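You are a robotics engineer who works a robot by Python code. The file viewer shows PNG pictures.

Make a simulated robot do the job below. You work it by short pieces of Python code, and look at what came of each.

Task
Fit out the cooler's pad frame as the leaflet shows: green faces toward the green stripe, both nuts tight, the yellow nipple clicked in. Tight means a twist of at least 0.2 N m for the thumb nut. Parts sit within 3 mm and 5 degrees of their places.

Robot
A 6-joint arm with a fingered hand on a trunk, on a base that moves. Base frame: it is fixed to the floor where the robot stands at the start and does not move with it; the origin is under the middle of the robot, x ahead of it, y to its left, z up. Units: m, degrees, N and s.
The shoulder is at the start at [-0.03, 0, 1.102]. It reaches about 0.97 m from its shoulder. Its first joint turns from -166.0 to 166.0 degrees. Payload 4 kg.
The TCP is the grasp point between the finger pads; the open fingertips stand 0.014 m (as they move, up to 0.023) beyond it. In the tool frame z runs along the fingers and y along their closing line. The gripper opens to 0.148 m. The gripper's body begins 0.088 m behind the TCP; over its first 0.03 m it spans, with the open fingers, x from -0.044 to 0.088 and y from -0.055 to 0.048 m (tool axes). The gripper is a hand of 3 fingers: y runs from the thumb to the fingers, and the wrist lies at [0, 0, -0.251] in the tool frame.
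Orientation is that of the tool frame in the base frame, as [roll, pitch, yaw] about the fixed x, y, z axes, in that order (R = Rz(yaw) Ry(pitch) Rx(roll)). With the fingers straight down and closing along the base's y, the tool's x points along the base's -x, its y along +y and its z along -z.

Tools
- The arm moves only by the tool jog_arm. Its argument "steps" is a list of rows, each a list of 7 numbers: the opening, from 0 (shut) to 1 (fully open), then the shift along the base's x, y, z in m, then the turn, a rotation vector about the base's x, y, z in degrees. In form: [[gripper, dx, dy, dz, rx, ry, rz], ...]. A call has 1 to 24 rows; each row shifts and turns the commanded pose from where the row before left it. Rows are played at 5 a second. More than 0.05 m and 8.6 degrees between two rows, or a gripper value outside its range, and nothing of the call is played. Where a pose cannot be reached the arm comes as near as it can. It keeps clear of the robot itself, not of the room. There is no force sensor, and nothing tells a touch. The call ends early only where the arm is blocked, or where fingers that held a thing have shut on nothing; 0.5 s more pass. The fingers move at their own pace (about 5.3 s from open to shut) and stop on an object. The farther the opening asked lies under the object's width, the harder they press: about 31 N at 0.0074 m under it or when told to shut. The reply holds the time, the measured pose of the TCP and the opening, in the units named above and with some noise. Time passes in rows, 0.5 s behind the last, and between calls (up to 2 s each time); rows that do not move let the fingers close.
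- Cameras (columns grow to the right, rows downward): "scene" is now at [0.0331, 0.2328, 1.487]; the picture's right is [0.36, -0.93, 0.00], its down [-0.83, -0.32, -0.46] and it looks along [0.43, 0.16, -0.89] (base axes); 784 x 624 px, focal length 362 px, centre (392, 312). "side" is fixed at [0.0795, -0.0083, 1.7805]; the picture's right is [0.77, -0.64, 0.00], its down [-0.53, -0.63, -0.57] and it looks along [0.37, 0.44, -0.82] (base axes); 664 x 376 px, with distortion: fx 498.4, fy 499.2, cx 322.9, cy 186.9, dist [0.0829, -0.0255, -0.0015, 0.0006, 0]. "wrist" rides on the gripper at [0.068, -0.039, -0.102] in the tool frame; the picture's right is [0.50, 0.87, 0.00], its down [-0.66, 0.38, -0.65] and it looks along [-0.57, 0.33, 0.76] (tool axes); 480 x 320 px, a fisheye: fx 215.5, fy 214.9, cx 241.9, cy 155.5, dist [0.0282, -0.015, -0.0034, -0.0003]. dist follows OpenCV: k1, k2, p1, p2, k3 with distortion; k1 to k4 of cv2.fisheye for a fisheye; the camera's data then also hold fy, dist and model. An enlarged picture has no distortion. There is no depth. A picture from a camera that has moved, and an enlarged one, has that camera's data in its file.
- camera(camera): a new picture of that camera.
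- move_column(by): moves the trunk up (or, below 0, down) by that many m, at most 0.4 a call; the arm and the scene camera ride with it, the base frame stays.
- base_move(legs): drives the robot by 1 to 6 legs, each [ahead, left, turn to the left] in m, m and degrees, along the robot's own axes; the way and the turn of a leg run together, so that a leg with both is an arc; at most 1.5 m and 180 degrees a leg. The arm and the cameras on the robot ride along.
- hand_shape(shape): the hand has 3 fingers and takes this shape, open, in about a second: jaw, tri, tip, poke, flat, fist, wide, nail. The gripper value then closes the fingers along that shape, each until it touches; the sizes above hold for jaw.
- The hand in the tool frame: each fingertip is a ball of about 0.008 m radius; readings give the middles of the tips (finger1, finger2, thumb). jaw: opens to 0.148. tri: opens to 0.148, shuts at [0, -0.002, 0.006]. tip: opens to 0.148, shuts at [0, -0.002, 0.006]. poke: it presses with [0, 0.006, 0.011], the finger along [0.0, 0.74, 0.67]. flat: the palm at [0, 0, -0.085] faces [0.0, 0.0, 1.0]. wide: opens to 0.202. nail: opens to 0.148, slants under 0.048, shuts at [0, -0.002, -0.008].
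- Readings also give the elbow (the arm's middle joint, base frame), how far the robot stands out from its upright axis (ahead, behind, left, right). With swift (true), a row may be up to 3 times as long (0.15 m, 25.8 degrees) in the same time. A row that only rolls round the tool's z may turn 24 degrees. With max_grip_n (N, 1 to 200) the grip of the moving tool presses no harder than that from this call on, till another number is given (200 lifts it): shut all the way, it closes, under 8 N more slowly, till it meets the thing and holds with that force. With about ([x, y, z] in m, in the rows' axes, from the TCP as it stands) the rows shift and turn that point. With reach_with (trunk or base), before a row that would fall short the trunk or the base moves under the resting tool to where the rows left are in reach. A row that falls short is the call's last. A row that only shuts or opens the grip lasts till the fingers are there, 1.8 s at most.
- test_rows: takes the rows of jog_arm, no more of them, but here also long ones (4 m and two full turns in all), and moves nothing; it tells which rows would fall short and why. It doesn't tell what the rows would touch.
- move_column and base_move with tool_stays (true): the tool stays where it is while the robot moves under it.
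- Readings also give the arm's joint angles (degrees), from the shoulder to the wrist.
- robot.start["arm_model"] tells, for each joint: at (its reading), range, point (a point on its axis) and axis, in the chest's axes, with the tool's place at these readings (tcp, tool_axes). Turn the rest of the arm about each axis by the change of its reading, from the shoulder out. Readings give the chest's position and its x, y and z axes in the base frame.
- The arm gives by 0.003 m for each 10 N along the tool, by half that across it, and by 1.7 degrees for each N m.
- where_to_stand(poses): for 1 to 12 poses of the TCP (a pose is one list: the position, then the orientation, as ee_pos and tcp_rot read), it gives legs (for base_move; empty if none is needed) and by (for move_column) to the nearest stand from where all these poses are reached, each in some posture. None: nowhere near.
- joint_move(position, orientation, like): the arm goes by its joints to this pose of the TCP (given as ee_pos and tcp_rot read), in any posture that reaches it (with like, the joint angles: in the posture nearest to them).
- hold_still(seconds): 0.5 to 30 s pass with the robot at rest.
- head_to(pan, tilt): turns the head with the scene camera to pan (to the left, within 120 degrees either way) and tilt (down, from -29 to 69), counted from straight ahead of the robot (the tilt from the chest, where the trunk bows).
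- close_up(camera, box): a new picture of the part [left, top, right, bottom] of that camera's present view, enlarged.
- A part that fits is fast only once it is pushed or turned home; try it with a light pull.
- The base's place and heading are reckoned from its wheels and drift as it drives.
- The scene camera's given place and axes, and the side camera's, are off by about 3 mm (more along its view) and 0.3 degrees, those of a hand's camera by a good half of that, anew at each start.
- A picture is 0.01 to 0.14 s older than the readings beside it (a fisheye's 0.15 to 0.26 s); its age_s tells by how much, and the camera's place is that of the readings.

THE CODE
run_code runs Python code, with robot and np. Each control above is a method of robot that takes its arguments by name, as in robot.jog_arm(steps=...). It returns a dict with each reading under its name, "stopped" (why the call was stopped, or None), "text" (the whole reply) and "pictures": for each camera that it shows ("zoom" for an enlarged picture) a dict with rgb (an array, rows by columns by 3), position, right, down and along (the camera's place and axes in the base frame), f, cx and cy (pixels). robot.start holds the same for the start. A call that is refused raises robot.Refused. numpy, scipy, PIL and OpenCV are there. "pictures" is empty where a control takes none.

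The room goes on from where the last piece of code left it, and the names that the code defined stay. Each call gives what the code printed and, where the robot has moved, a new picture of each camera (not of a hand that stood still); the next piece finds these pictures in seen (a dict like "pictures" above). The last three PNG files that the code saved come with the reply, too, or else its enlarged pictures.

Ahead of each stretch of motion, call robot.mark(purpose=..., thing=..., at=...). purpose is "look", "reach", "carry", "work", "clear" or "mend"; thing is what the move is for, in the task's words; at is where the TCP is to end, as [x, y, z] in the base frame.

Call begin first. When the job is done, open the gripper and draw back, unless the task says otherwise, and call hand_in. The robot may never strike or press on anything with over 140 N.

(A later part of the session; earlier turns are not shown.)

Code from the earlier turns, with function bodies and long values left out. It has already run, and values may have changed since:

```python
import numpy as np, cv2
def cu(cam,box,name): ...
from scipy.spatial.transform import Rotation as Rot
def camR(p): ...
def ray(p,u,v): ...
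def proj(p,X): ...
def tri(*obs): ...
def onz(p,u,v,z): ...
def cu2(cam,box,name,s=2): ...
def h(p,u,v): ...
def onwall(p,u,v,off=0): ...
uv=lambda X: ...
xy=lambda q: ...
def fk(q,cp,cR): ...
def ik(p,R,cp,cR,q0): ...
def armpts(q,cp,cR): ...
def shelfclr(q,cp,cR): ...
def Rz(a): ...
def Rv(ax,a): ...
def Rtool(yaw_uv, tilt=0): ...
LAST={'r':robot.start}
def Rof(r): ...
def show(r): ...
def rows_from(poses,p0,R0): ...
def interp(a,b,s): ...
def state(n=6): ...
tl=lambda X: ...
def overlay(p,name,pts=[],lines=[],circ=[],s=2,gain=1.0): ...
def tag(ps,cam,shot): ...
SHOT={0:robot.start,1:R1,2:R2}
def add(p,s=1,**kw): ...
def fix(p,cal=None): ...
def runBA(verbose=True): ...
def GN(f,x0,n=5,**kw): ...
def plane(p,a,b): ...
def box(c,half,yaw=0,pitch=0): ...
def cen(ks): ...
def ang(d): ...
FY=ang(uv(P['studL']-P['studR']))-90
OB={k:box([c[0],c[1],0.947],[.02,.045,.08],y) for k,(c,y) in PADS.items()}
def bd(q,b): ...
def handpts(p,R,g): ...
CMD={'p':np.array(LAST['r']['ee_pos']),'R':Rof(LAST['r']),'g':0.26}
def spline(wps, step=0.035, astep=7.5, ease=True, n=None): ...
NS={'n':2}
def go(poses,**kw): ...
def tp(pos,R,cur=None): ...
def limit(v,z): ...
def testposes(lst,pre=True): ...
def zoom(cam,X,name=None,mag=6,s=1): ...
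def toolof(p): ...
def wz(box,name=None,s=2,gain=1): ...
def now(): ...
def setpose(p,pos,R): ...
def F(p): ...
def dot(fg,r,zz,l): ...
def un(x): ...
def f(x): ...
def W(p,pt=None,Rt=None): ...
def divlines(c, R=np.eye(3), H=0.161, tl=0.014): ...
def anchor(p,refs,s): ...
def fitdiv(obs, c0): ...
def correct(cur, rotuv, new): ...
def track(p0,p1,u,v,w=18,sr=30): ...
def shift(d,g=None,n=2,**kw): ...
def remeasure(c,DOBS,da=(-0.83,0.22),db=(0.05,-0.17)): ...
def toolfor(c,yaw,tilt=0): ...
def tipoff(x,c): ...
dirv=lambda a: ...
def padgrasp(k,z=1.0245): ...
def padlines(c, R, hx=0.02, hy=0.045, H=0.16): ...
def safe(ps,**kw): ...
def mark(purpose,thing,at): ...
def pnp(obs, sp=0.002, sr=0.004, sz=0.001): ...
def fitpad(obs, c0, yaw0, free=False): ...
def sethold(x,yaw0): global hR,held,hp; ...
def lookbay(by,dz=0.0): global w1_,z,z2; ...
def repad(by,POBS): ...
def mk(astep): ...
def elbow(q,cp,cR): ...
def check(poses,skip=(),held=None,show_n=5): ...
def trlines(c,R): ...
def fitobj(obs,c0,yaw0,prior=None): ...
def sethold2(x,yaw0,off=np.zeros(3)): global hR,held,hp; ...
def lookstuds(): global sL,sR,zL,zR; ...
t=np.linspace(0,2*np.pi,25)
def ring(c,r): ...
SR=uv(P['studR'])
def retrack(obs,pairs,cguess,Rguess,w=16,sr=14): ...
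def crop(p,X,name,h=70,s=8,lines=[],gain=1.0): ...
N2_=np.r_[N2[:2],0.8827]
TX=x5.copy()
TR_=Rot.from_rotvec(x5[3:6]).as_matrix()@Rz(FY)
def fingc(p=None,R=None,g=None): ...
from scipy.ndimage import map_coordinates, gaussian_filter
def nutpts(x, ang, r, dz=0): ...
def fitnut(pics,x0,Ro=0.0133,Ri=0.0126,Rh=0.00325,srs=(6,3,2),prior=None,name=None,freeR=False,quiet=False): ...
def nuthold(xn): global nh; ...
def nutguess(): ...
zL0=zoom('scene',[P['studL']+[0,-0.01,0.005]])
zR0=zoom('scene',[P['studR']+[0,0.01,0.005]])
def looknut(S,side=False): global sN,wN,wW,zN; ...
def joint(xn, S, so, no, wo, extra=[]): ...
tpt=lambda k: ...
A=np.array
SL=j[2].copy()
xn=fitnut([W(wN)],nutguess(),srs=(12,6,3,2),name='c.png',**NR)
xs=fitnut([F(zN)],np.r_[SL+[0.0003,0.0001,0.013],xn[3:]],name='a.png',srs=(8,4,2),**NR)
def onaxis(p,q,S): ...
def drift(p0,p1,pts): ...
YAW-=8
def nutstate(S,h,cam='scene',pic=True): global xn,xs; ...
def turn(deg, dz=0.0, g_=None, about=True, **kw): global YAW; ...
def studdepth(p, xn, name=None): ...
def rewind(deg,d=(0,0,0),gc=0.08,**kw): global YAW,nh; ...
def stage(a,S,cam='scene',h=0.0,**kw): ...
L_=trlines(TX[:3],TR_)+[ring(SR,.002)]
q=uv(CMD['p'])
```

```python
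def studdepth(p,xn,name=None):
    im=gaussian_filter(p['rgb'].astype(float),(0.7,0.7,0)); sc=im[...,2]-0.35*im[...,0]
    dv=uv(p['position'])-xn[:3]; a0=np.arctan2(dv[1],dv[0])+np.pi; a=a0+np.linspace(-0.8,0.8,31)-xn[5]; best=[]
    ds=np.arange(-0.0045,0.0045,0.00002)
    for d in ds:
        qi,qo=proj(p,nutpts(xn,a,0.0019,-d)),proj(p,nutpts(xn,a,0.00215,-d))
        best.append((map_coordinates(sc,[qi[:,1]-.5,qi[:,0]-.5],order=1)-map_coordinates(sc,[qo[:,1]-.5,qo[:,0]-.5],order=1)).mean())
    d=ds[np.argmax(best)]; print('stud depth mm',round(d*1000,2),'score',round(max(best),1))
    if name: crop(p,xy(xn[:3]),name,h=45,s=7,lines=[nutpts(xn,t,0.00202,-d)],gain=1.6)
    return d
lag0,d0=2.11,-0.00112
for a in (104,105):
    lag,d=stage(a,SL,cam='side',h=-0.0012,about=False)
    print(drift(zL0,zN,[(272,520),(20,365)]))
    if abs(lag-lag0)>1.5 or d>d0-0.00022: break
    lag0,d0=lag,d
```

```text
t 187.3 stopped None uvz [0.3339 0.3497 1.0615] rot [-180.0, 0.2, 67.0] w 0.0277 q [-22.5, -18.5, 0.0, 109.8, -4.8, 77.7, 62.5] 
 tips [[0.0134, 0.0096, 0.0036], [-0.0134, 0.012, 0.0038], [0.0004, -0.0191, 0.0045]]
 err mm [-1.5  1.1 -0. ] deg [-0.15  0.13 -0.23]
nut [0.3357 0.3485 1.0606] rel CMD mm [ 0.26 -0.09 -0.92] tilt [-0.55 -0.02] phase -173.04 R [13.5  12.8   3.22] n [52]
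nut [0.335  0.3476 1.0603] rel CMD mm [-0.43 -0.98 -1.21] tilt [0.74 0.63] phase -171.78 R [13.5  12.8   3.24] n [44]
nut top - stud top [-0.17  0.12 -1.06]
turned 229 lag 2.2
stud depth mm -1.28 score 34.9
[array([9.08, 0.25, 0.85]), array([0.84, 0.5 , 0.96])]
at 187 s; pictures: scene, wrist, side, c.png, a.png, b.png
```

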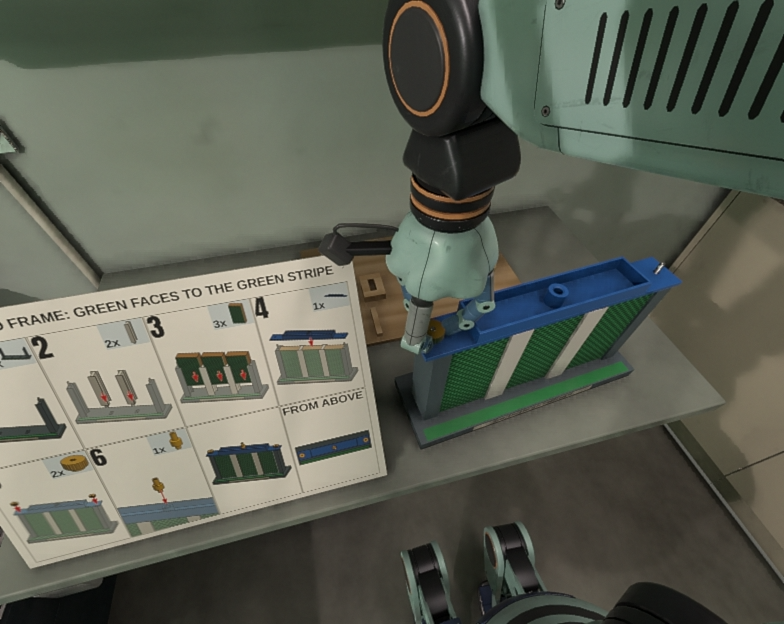

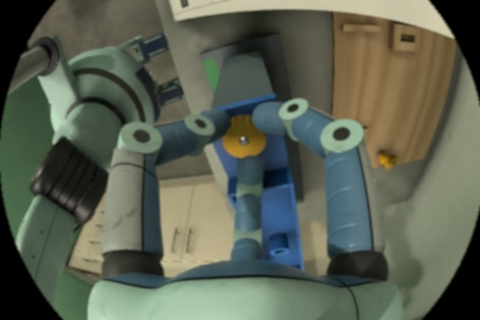

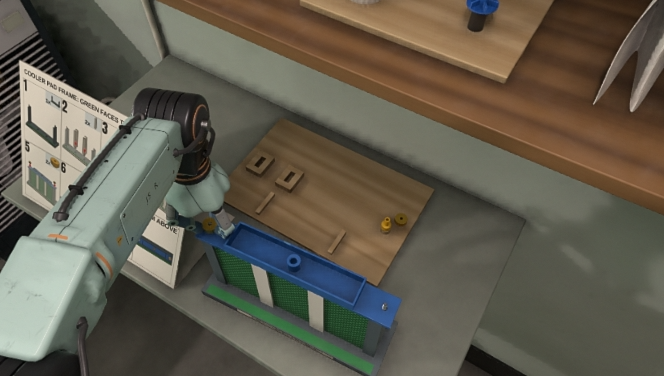

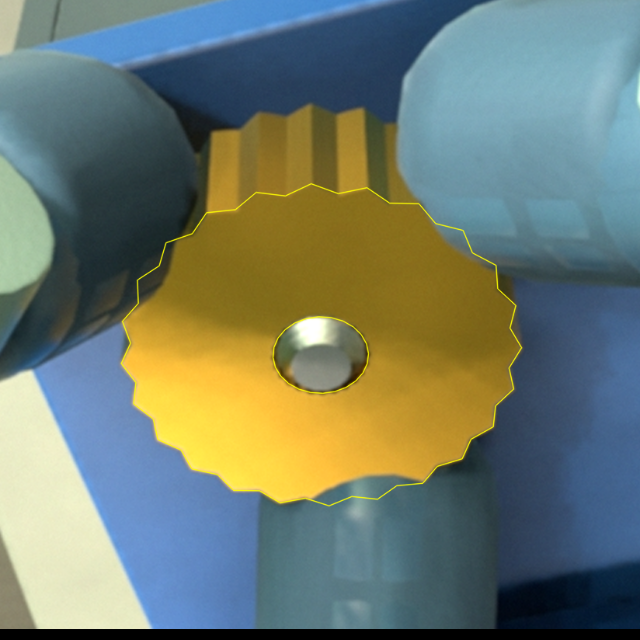

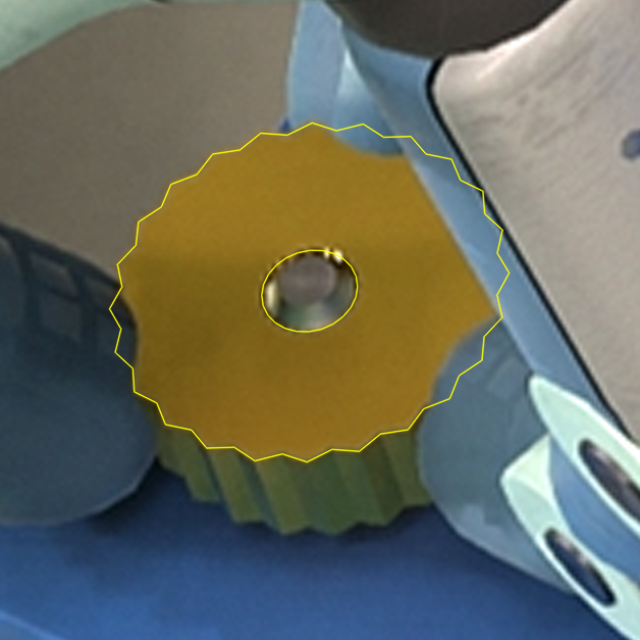

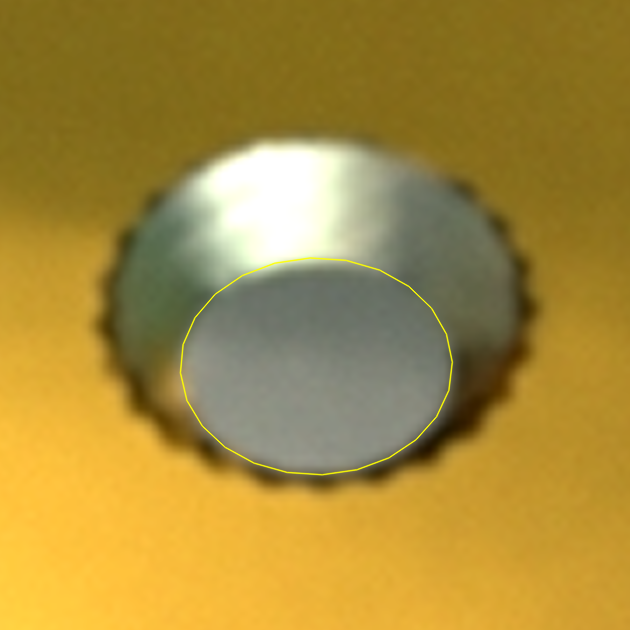

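```python
r=robot.camera(camera='wrist'); print(r['text'])
wW=wz([162,70,322,230]); 
tips=LAST['r'][[k for k in LAST['r'] if 'tip' in k][0]]
overlay(W(wW),'a.png',circ=[(CMD['p']+CMD['R']@A(t_),0.0087) for t_ in tips],gain=1.5)
lookstuds()
overlay(F(zL),'b.png',lines=L_,gain=1.6,s=2); overlay(F(sL),'c.png',lines=L_,gain=1.5,s=2)
```

```text
taken
at 187 s; pictures: a.png, b.png, c.png
```

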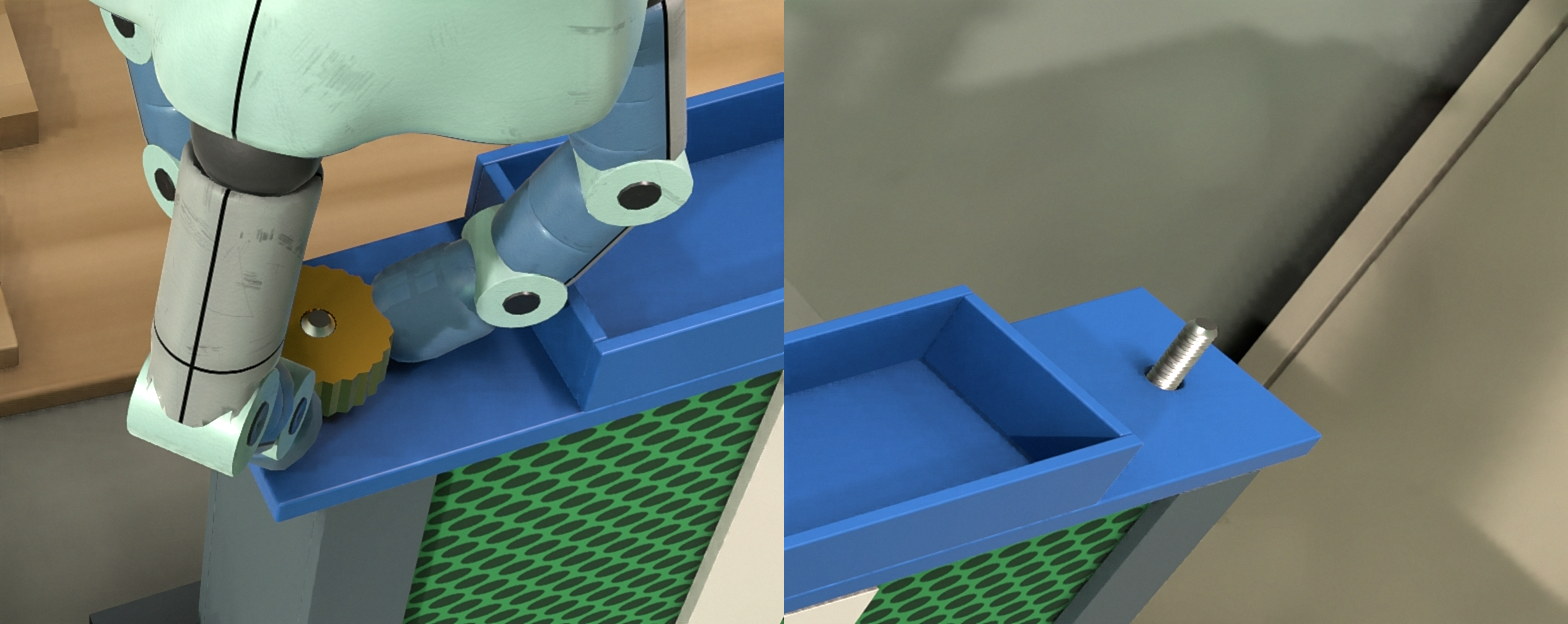

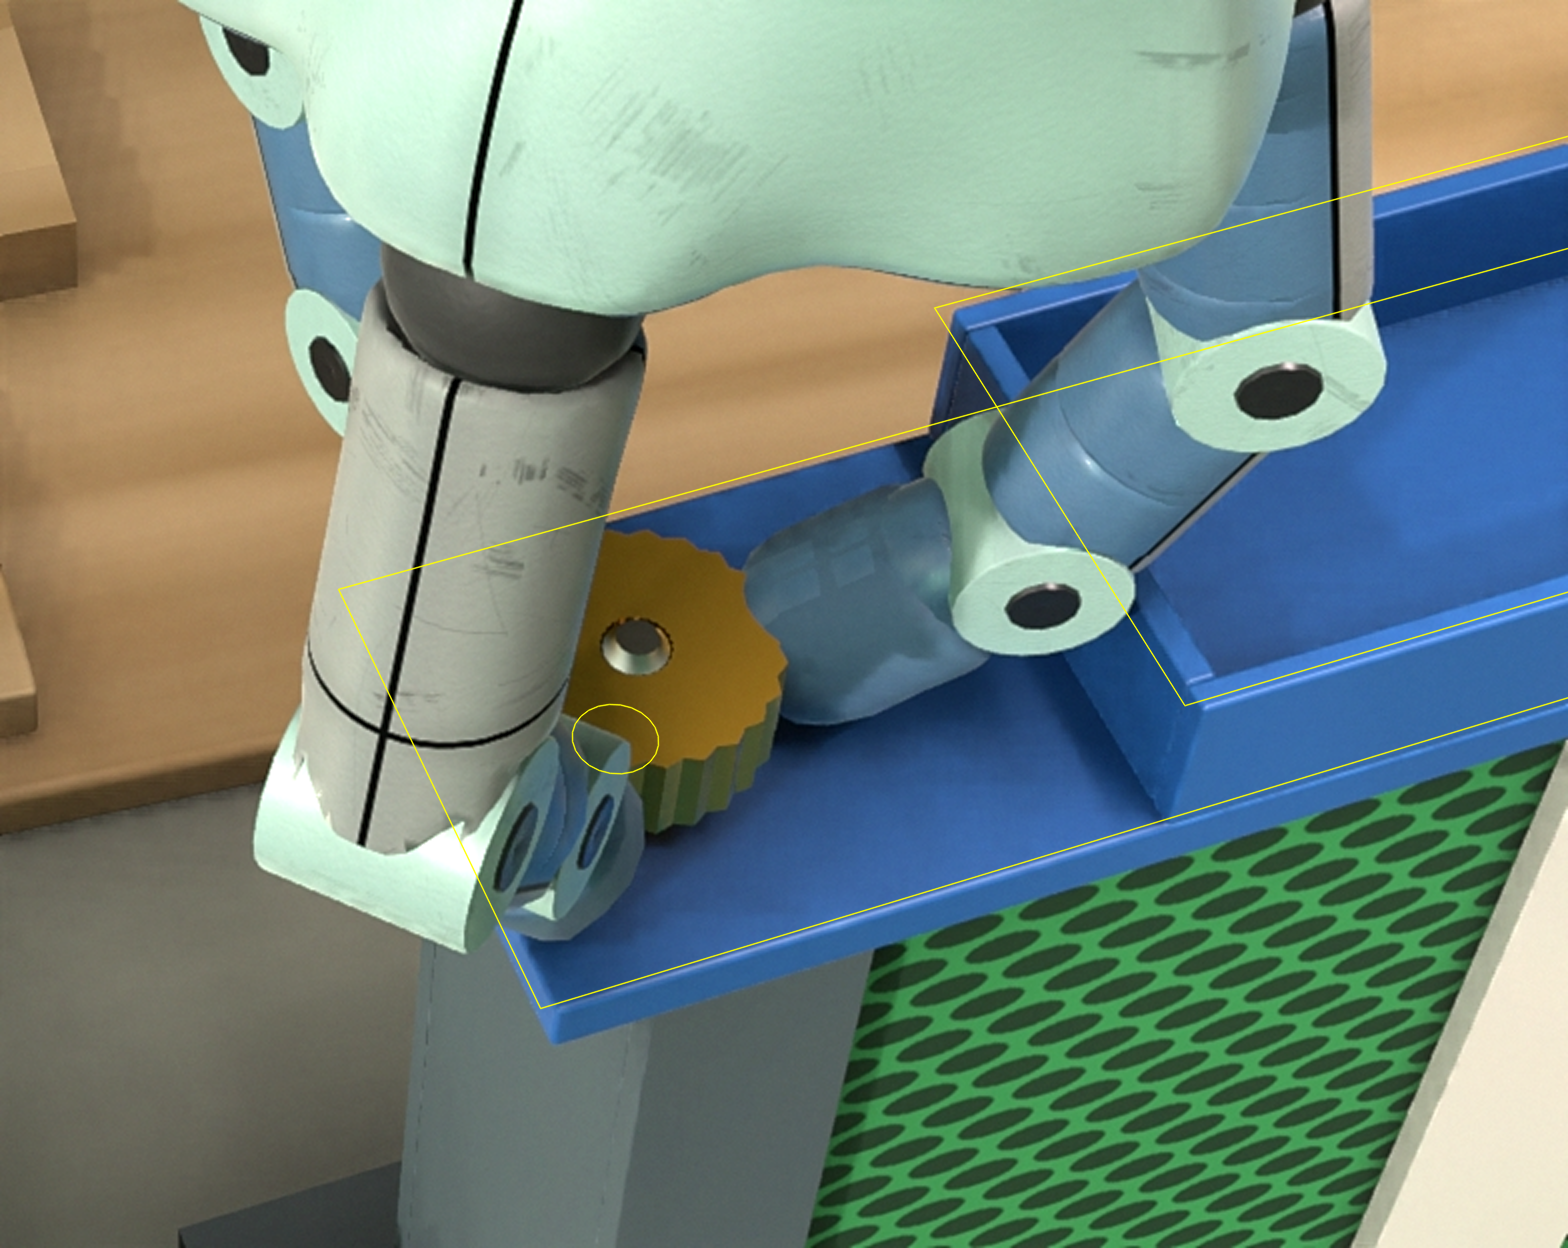

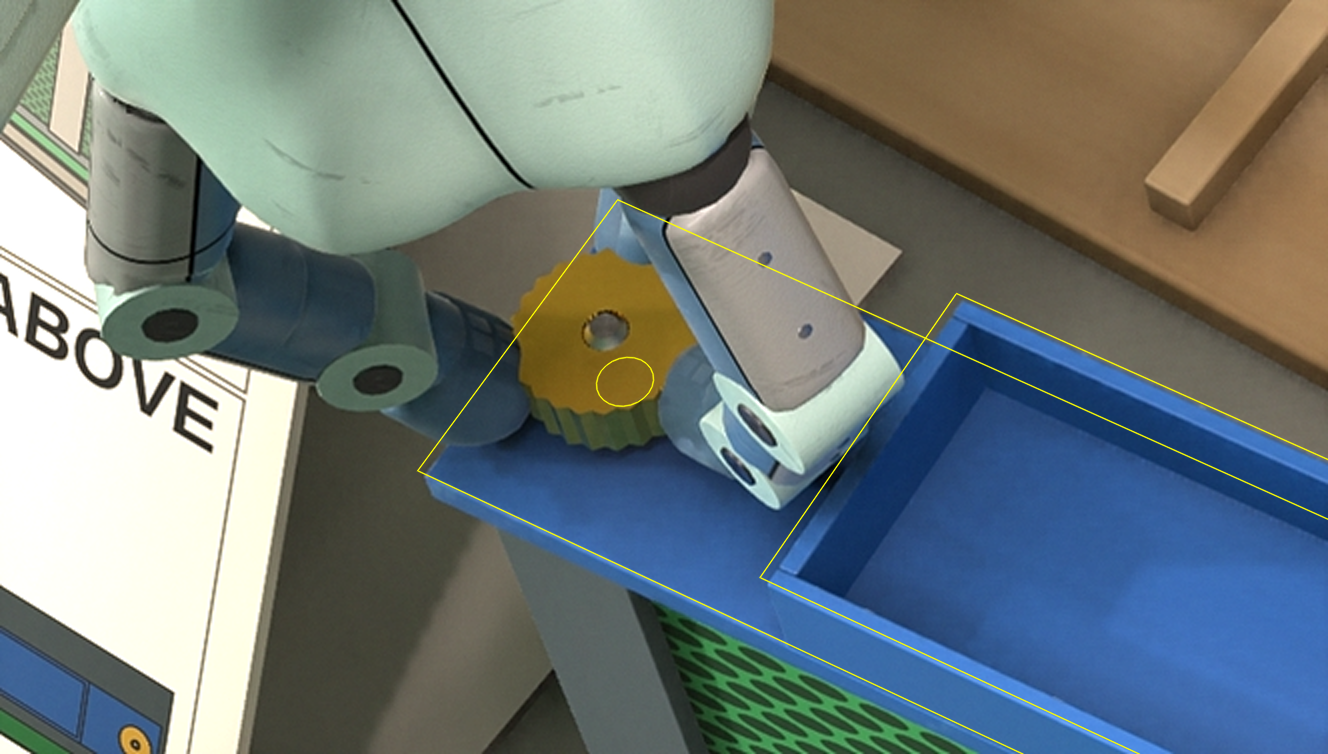

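```python
for a,b in (((1043,606),(738,466)),((1279,391),(757,420)),((637,638),(603,324))):
    X,e=tri((F(zL),a[0]/2,a[1]/2),(F(sL),b[0]/2,b[1]/2)); d=Rz(FY).T@(uv(X)-SL); print((d*1000).round(1),round(e*1000,2))
X,e=tri((F(zL),1204/2,706/2),(F(sL),771/2,584/2)); print('bfl',(Rz(FY).T@(uv(X)-SL)*1000).round(1),e)
overlay(W(wW),'a.png',circ=[(CMD['p']+CMD['R']@A(t_),0.0087) for t_ in tips],gain=1.5)
print(LAST['r']['text'])
```

```text
[-13.8 -32.4   7.9] 0.2
[-19.8 -45.3  39. ] 0.55
[-0.4  0.1  0.7] 0.29
bfl [-24.8 -43.6   2. ] 0.00015283711082476323
time: 187.3
ee_pos: [0.2078, 0.4366, 1.0615]
tcp_rot: [-180.0, 0.2, 67.0]
grip_width: 0.0277
shape: jaw
fingertips: [[0.0134, 0.0096, 0.0036], [-0.0134, 0.012, 0.0038], [0.0004, -0.0191, 0.0045]]
joint angles: [-22.5, -18.5, 0.0, 109.8, -4.8, 77.7, 62.5]
elbow: [-0.0583, 0.2187, 1.3503]
joints allow a turn about the tool's z of: [110.0, -230.0]
trunk travel left (down, up): [-0.124, 0.193]
robot x, y, heading: [-0.0335, 0.259, 16.4]
stands out: [0.346, 0.317, 0.349, 0.26]
chest position: [-0.0988, 0.2414, 0.9809]
chest axes: [[0.9385, 0.2769, -0.2063], [-0.2831, 0.9591, -0.0002], [0.1978, 0.0586, 0.9785]]
head pan, tilt: [-12.1, 50.0]
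at 187 s; pictures: a.png
```

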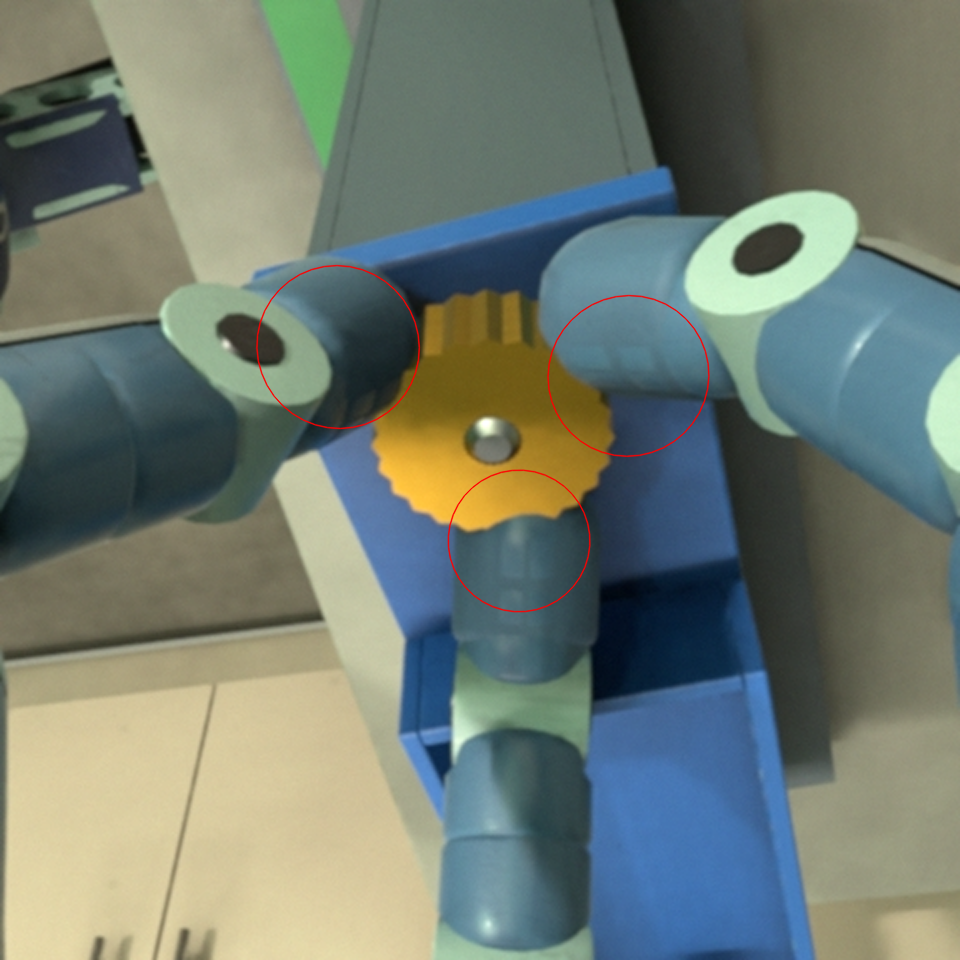

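```python
def snap(cs,h=45): return [wz([int(u-h),int(v-h),int(u+h),int(v+h)]) for u,v,z in cs]
def handdelta(A_,B_,cs,pa=None,pb=None,quiet=False):
    # true motion of the hand between two sets of wrist zooms, beyond the commanded one
    pa=pa or (CMD['p'],CMD['R']); pb=pb or (CMD['p'],CMD['R']); ob=[]
    for a,b,c in zip(A_,B_,cs):
        def G(p):
            g_=cv2.cvtColor(p['rgb'],cv2.COLOR_RGB2GRAY).astype('f4'); g_=cv2.GaussianBlur(g_,(0,0),1.2); return np.clip((g_-g_.mean())/g_.std()*45+120,0,255).astype('uint8')
        ga,gb=G(a),G(b); m=np.zeros_like(ga); m[30:-30,30:-30]=1
        f0=cv2.goodFeaturesToTrack(ga,14,0.12,20,mask=m,blockSize=9)
        if f0 is None: continue
        f1,st,er=cv2.calcOpticalFlowPyrLK(ga,gb,f0,None,winSize=(31,31),maxLevel=3)
        k=st.ravel()==1; X=A([onz(W(a,*pa),*(q+0.5),c[2]) for q in f0[k,0]]); ob.append((b,X,f1[k,0]+0.5))
        if not quiet: print(c,k.sum(),np.median(f1[k,0]-f0[k,0],0).round(2),np.std(f1[k,0]-f0[k,0],0).round(2))
    def f(x): return np.concatenate([(proj(W(b,pb[0]+xy(x[:3]),Rot.from_rotvec(xy(x[3:])).as_matrix()@pb[1]),X)-q).ravel() for b,X,q in ob])
    x=np.zeros(6); w=1
    for i in range(5):
        x=GN(lambda x:np.r_[f(x)*w,x[:3]/0.005],x,n=2).x; w=1/np.sqrt(1+(f(x)/0.3)**2)
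    print('hand moved mm',(x[:3]*1000).round(2),'deg',np.degrees(x[3:]).round(3),'mad',np.median(abs(f(x))).round(2)); return x
cs=[(150,60,0.1),(180,235,0.6),(400,50,0.87),(385,158,0.885),(225,65,0.87),(275,225,1.06),(70,170,0.6)]
A1=snap(cs)
go([(CMD['p'],CMD['R'],0.19)])
B1=snap(cs)
handdelta(A1,B1,cs)
nutstate(SL,-0.0012,cam='side'); studdepth(W(wN),xn,'b.png')
```

```text
t 188.7 stopped None uvz [0.3341 0.3496 1.0613] rot [-180.0, 0.2, 67.0] w 0.0283 q [-22.6, -18.4, 0.0, 109.8, -4.8, 77.6, 62.6] 
 tips [[0.0154, 0.0115, 0.0044], [-0.0133, 0.0141, 0.0043], [0.0002, -0.0201, 0.0056]]
 err mm [-1.3  1.  -0.2] deg [-0.15  0.13 -0.23] chest [-0.0991, 0.241, 0.9809]
(150, 60, 0.1) 14 [0.26 5.8 ] [4.37 1.54]
(180, 235, 0.6) 10 [12.01  1.85] [6.27 1.77]
(400, 50, 0.87) 9 [-13.8   -3.95] [8.16 1.09]
(385, 158, 0.885) 9 [ 6.66 -6.86] [ 4.99 15.09]
(225, 65, 0.87) 6 [-0.26  5.56] [2.53 0.96]
(275, 225, 1.06) 14 [ 0.38 -2.01] [3.07 3.74]
(70, 170, 0.6) 7 [8.16 6.03] [4.26 1.96]
hand moved mm [1.06 0.38 0.38] deg [-0.039 -0.15  -0.904] mad 0.82
nut [0.3343 0.3487 1.0604] rel CMD mm [-1.1   0.06 -1.08] tilt [-0.36 -0.05] phase -171.34 R [13.5  12.8   3.23] n [60]
nut [0.3349 0.3474 1.0607] rel CMD mm [-0.53 -1.2  -0.85] tilt [0.7  0.66] phase -171.46 R [13.5  12.82  3.22] n [60]
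nut top - stud top [-0.14  0.1  -1.07]
stud depth mm -1.28 score 36.3
at 189 s; pictures: scene, wrist, side, c.png, a.png, b.png
```

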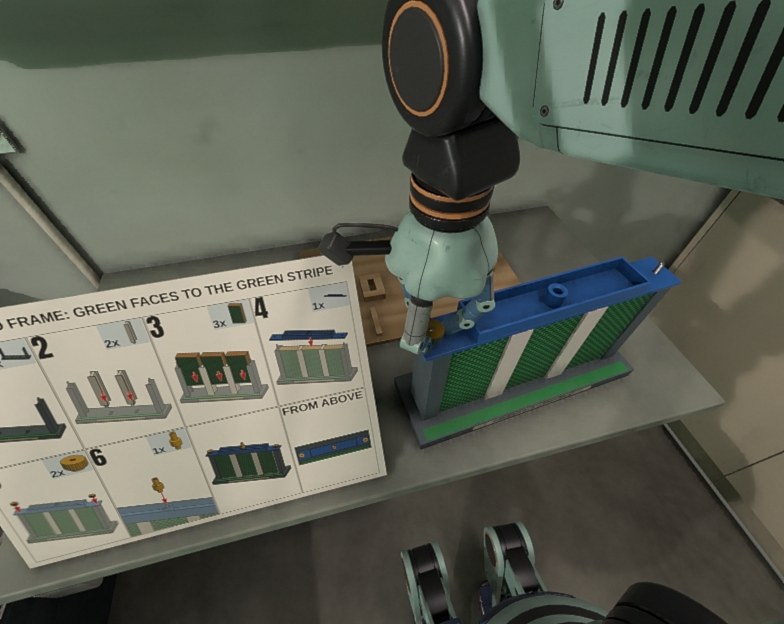

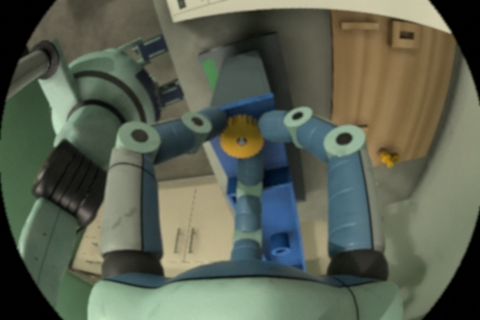

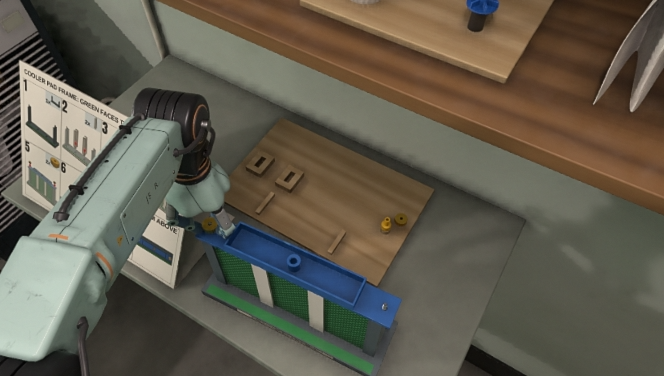

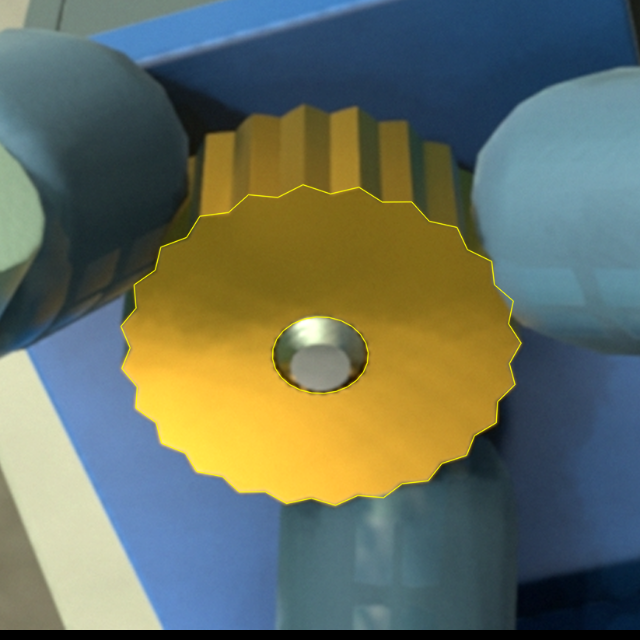

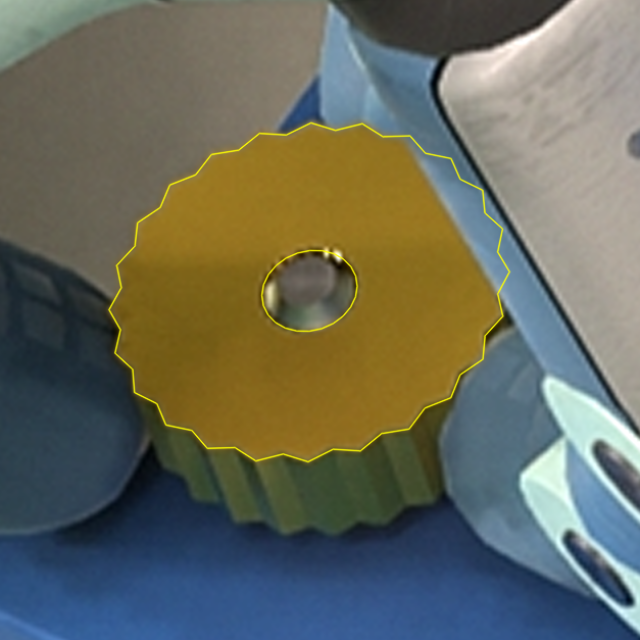

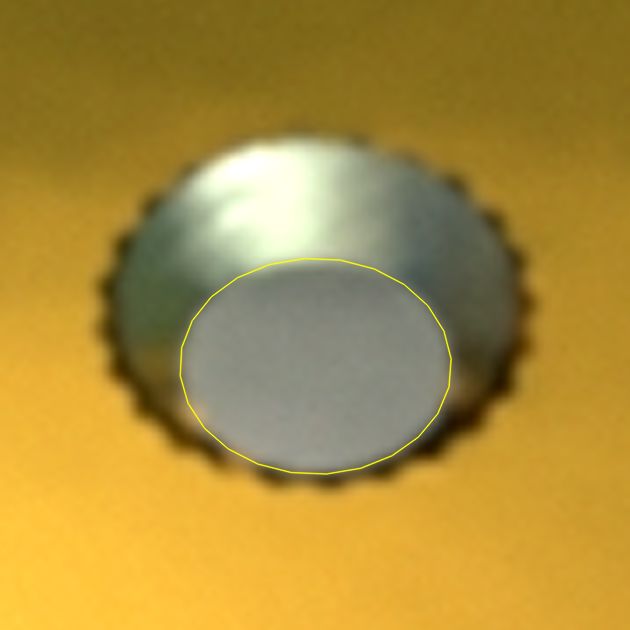

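```python
def rewind2(deg,d=(0,0,0),gc=0.08,opened=False,**kw):
    global YAW,nh
    d=xy(A(d,float)); rest=deg-16; n=int(np.ceil(rest/23.9)); gn=nutguess()
    rows=([] if opened else [[0.19,0,0,0,0,0,0]])+[[0.19,d[0],d[1],0.008,0,0,0],[0.19,0,0,0,0,0,8]]+[[0.245,0,0,0,0,0,rest/n]]*n+[[0.245,0,0,-0.003,0,0,8],[0.21,0,0,-0.005+d[2],0,0,0],[0.21,0,0,0,0,0,0],[gc,0,0,0,0,0,0]]
    r=robot.jog_arm(steps=[[float(v) for v in w] for w in rows],**kw)
    CMD.update(p=CMD['p']+d,R=Rz(deg)@CMD['R'],g=gc); YAW+=deg; LAST['r']=r; NS['n']+=1; SHOT[NS['n']]=r; nuthold(gn)
    show(r); print(' err mm',(uv(np.array(r['ee_pos'])-CMD['p'])*1000).round(1),'deg',np.degrees(uv(Rot.from_matrix(Rof(r)@CMD['R'].T).as_rotvec())).round(2))
    if r['stopped']: print(r['text'])
print(YAW,uv(CMD['p']))
rewind2(172-YAW,(-0.0003,-0.0002,-0.0006),gc=0.05,opened=True,max_grip_n=18)
nutstate(SL,-0.0013,pic=False); studdepth(W(wN),xn)
ph0=np.degrees(xn[5]); Y0=YAW
stage(12,SL,cam='scene',h=-0.0013,about=False)
print(drift(zL0,zN,[(272,520),(20,365)]))
```

```text
-41 [0.3354 0.3486 1.0615]
t 192.3 stopped None uvz [0.3323 0.3491 1.061 ] rot [-179.9, 0.1, -80.1] w 0.0321 q [-22.4, -18.8, 0.0, 110.4, -4.6, 77.3, -150.5] 
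 tips [[0.015, 0.0096, 0.0031], [-0.0157, 0.0101, 0.0033], [0.0001, -0.0199, 0.0043]]
 err mm [-2.8  0.7  0.1] deg [ 0.08 -0.11 -0.33]
nut [0.3362 0.3486 1.0617] rel CMD mm [1.12 0.2  0.75] tilt [0.11 0.35] phase -171.21 R [13.5  12.8   3.21] n [62]
nut [0.3347 0.3478 1.0607] rel CMD mm [-0.36 -0.59 -0.26] tilt [-0.41 -0.02] phase -171.55 R [13.5  12.8   3.26] n [53]
nut top - stud top [ 0.06  0.14 -1.41]
stud depth mm -1.26 score 37.9
t 193.2 stopped None uvz [0.3337 0.3491 1.0606] rot [-180.0, 0.1, -92.1] w 0.0313 q [-22.4, -18.6, 0.0, 110.3, -4.6, 77.2, -138.5] 
 tips [[0.0174, 0.0069, 0.0032], [-0.015, 0.0111, 0.0033], [0.0003, -0.0188, 0.003]]
 err mm [-1.4  0.7 -0.3] deg [ 0.09 -0.03 -0.33]
nut [0.3355 0.3481 1.0614] rel CMD mm [ 0.44 -0.26  0.52] tilt [0.36 0.23] phase 172.56 R [13.5  12.8   3.21] n [65]
nut [0.3347 0.3478 1.061 ] rel CMD mm [-0.45 -0.63  0.07] tilt [-0.32 -0.07] phase 173.21 R [13.5  12.81  3.27] n [51]
nut top - stud top [ 0.03  0.08 -1.17]
turned 12 lag -4.23
stud depth mm -1.22 score 39.0
[array([ 5.99, -2.07,  0.97]), array([-0.9 , -0.02,  0.95])]
at 193 s; pictures: scene, wrist, side, c.png, a.png, b.png
```

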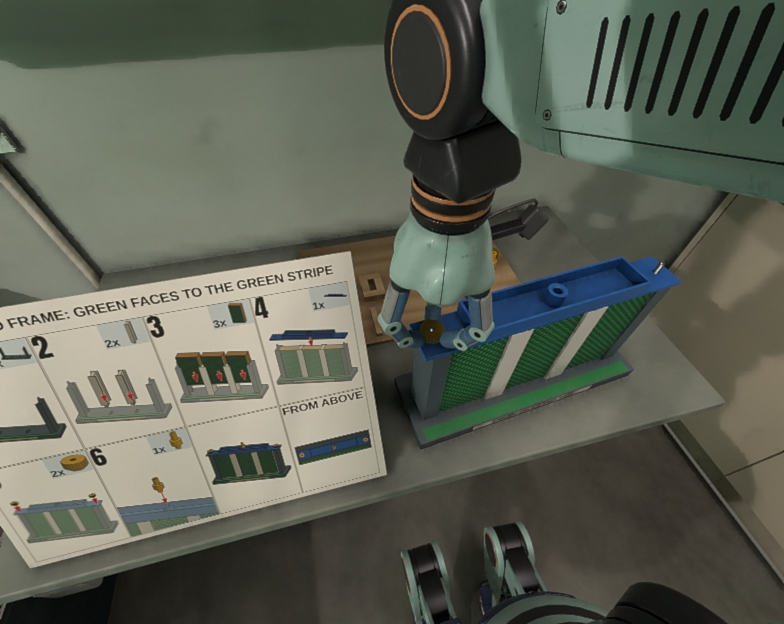

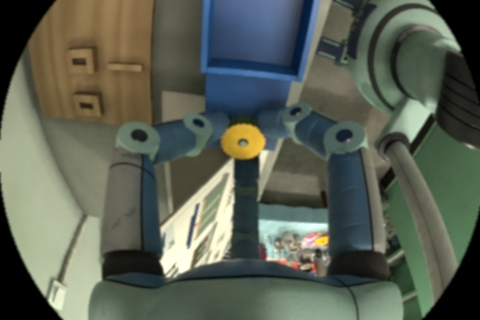

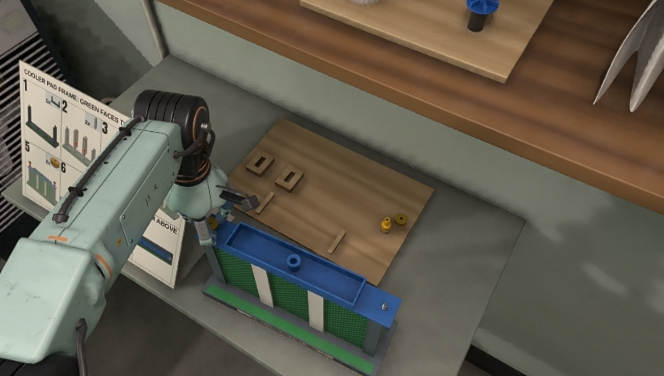

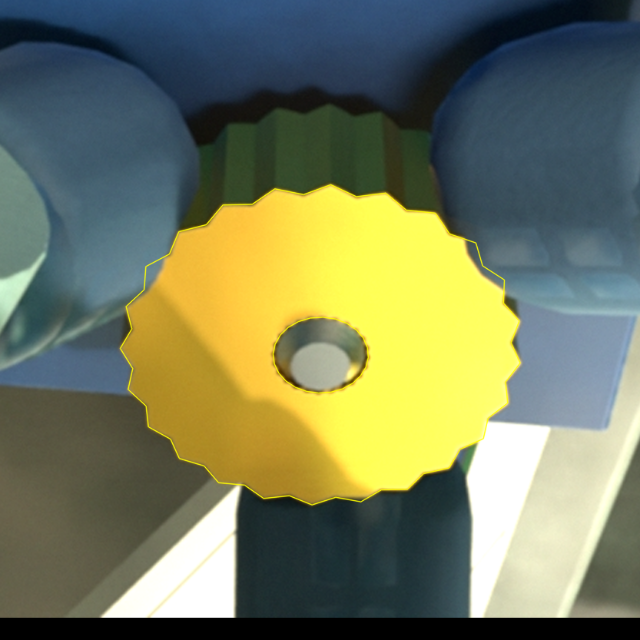

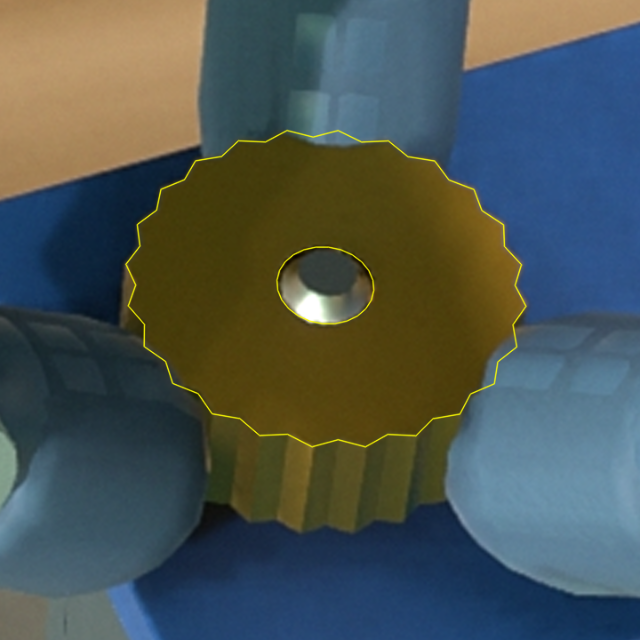

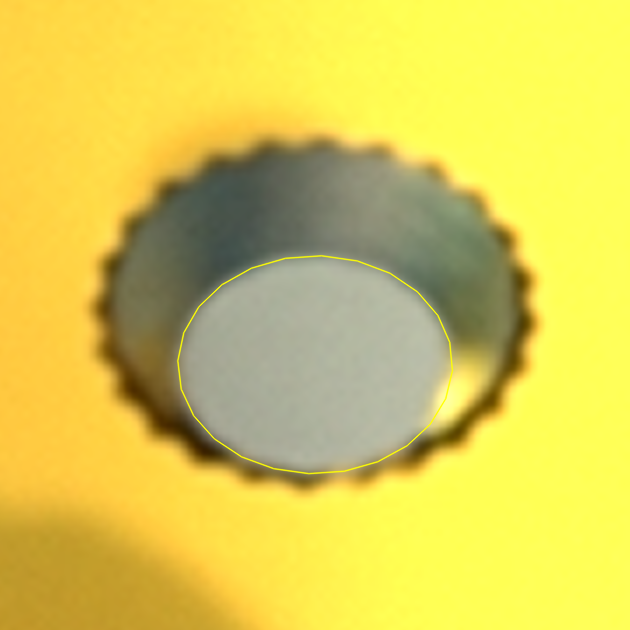

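```python
NLfinal=xs.copy()
OB.pop('nut1'); OB['nutL']=(np.r_[SL[:2],1.053],A([.0135,.0135,.0075]),np.eye(3))
q=uv(CMD['p']); sav=dict(CMD); CMD['g']=0.27
path=spline([(q+[0,0,0.018],CMD['R'],0.27,0.012),(q+[0.015,-0.008,0.036],Rtool(160,4),0.3,0.02),((0.42,0.305,1.094),Rtool(158,12),0.3),((0.50,0.235,1.045),Rtool(155,8),0.3),((0.605,0.125,0.962),Rtool(151,1),0.3),((0.621,0.1092,0.935),Rtool(149,0),0.3,0.025),((0.621,0.1092,0.905),Rtool(149,0),0.3,0.02)],step=0.042)
safe(path,show_n=8); check(path[3:],show_n=8); CMD.update(sav)
```

```text
clear [('nutL', (0.0, 0)), ('plate', (0.0062, 0)), ('nut2', (0.011, 15)), ('postL', (0.0121, 0)), ('nip', (0.0123, 14)), ('tbox', (0.0132, 0)), ('pL', (0.0137, 0)), ('studL', (0.0143, 0))]
q [ -22.  -19.   60.   -6.   69. -165.] [  13.   32.  109.    3.   80. -139.] end [  13.   32.   63.    3.   73. -164.]
16 every row is in reach
max step 0.0459 4.25
clear [('nut2', (0.011, 12)), ('nip', (0.0123, 11)), ('tbox', (0.0164, 0)), ('shelf', (0.0175, 3)), ('tray', (0.0233, 12)), ('nutL', (0.0249, 0)), ('studL', (0.0315, 0)), ('plate', (0.0337, 0))]
q [ -19.  -19.   60.   -6.   69. -165.] [  13.   32.  105.    3.   77. -142.] end [  13.   32.   63.    3.   73. -164.]
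at 193 s; pictures: scene, wrist, side
```

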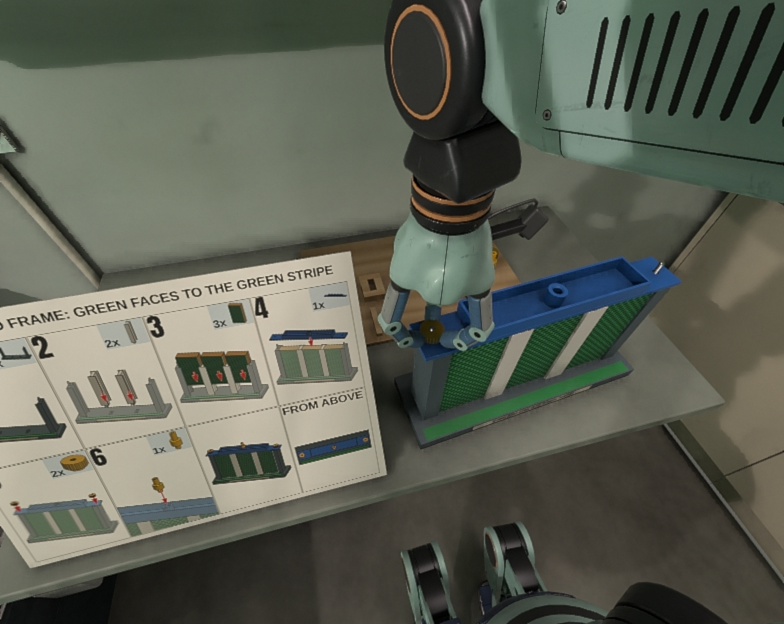

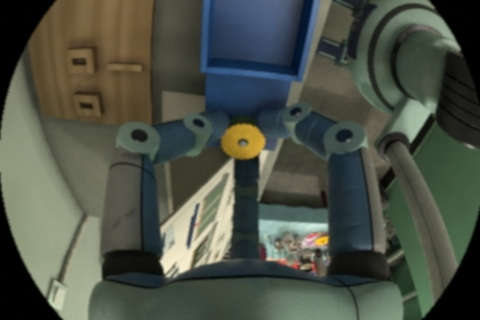

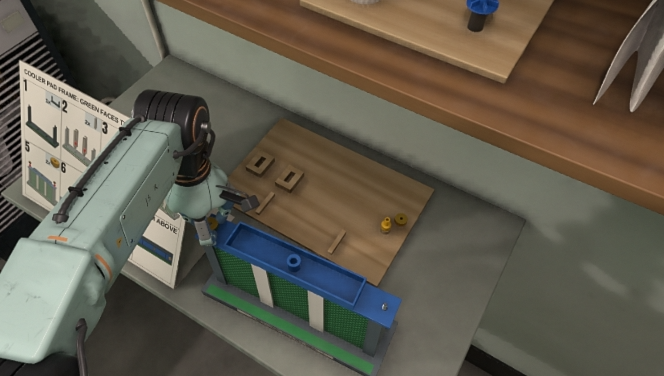

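```python
sav=dict(CMD); CMD['g']=0.27
path=spline([(q+[0,0,0.018],CMD['R'],0.27,0.012),(q+[0.015,-0.008,0.036],Rtool(160,5),0.3,0.02),((0.42,0.305,1.092),Rtool(158,14),0.3),((0.50,0.235,1.03),Rtool(155,9),0.3),((0.605,0.125,0.962),Rtool(151,1),0.3),((0.621,0.1092,0.935),Rtool(149,0),0.3,0.025),((0.621,0.1092,0.905),Rtool(149,0),0.3,0.02)],step=0.042)
okk=safe(path,show_n=4); check(path[3:],show_n=8); CMD.update(sav)
if okk:
    mark('clear','thumb nut',q+[0,0,0.018])
    go([(CMD['p'],CMD['R'],0.26)])
    nutstate(SL,-0.0013,pic=False)
    mark('reach','thumb nut',(0.62,0.1092,0.885))
    go(path); YAW=149
    w1=wz([204,84,284,164]); s1=zoom('side',[xy(N2_)]); z1=zoom('scene',[xy(N2_)])
    overlay(W(w1),'a.png',lines=[ring(N2_,.0135),ring(N2_,.0032)],gain=1.6)
    overlay(F(z1),'b.png',lines=[ring(N2_,.0135),ring(N2_,.003)],circ=fingc(),gain=1.8,s=1)
    overlay(F(s1),'c.png',lines=[ring(N2_,.0135),ring(N2_,.003)],circ=fingc(),gain=1.5,s=2)
```

```text
clear [('nutL', (0.0, 0)), ('plate', (0.0062, 0)), ('nut2', (0.011, 15)), ('postL', (0.0121, 0))]
q [ -22.  -20.   60.   -6.   65. -165.] [  13.   32.  109.    3.   80. -139.] end [  13.   32.   63.    3.   73. -164.]
16 every row is in reach
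max step 0.0459 4.74
clear [('nut2', (0.011, 12)), ('nip', (0.0123, 11)), ('tbox', (0.0156, 0)), ('tray', (0.0233, 12)), ('nutL', (0.0246, 0)), ('shelf', (0.0294, 3)), ('studL', (0.0313, 0)), ('plate', (0.0329, 0))]
q [ -19.  -20.   60.   -6.   65. -165.] [  13.   32.  106.    3.   77. -141.] end [  13.   32.   63.    3.   73. -164.]
t 193.9 stopped None uvz [0.3344 0.3477 1.0603] rot [-179.9, 0.1, -92.3] w 0.0362 q [-22.3, -18.6, 0.0, 110.2, -4.6, 77.2, -138.5] 
 tips [[0.0196, 0.0082, 0.0042], [-0.0185, 0.0137, 0.0048], [0.0004, -0.0213, 0.0042]]
 err mm [-0.7 -0.7 -0.6] deg [ 0.06 -0.13 -0.53] chest [-0.0983, 0.2406, 0.981]
nut [0.3349 0.3484 1.0612] rel CMD mm [-0.19 -0.02  0.24] tilt [0.34 0.16] phase 173.59 R [13.5  12.8   3.21] n [72]
nut [0.3338 0.3483 1.0618] rel CMD mm [-1.34 -0.15  0.92] tilt [-0.25 -0.32] phase 173.03 R [13.5  12.82  3.25] n [49]
nut top - stud top [ 0.07  0.15 -1.62]
t 197.5 stopped None uvz [0.6164 0.1108 0.9067] rot [-179.9, 0.2, -103.1] w 0.0448 q [13.1, 31.3, 0.0, 64.1, 3.0, 72.9, -164.3] 
 tips [[0.0264, 0.0153, 0.0059], [-0.0255, 0.0147, 0.0065], [0.0003, -0.0303, 0.0062]]
 err mm [-4.6  1.6  1.7] deg [ 0.12 -0.19 -0.33] chest [-0.0983, 0.2407, 0.9811]
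at 198 s; pictures: scene, wrist, side, a.png, b.png, c.png
```

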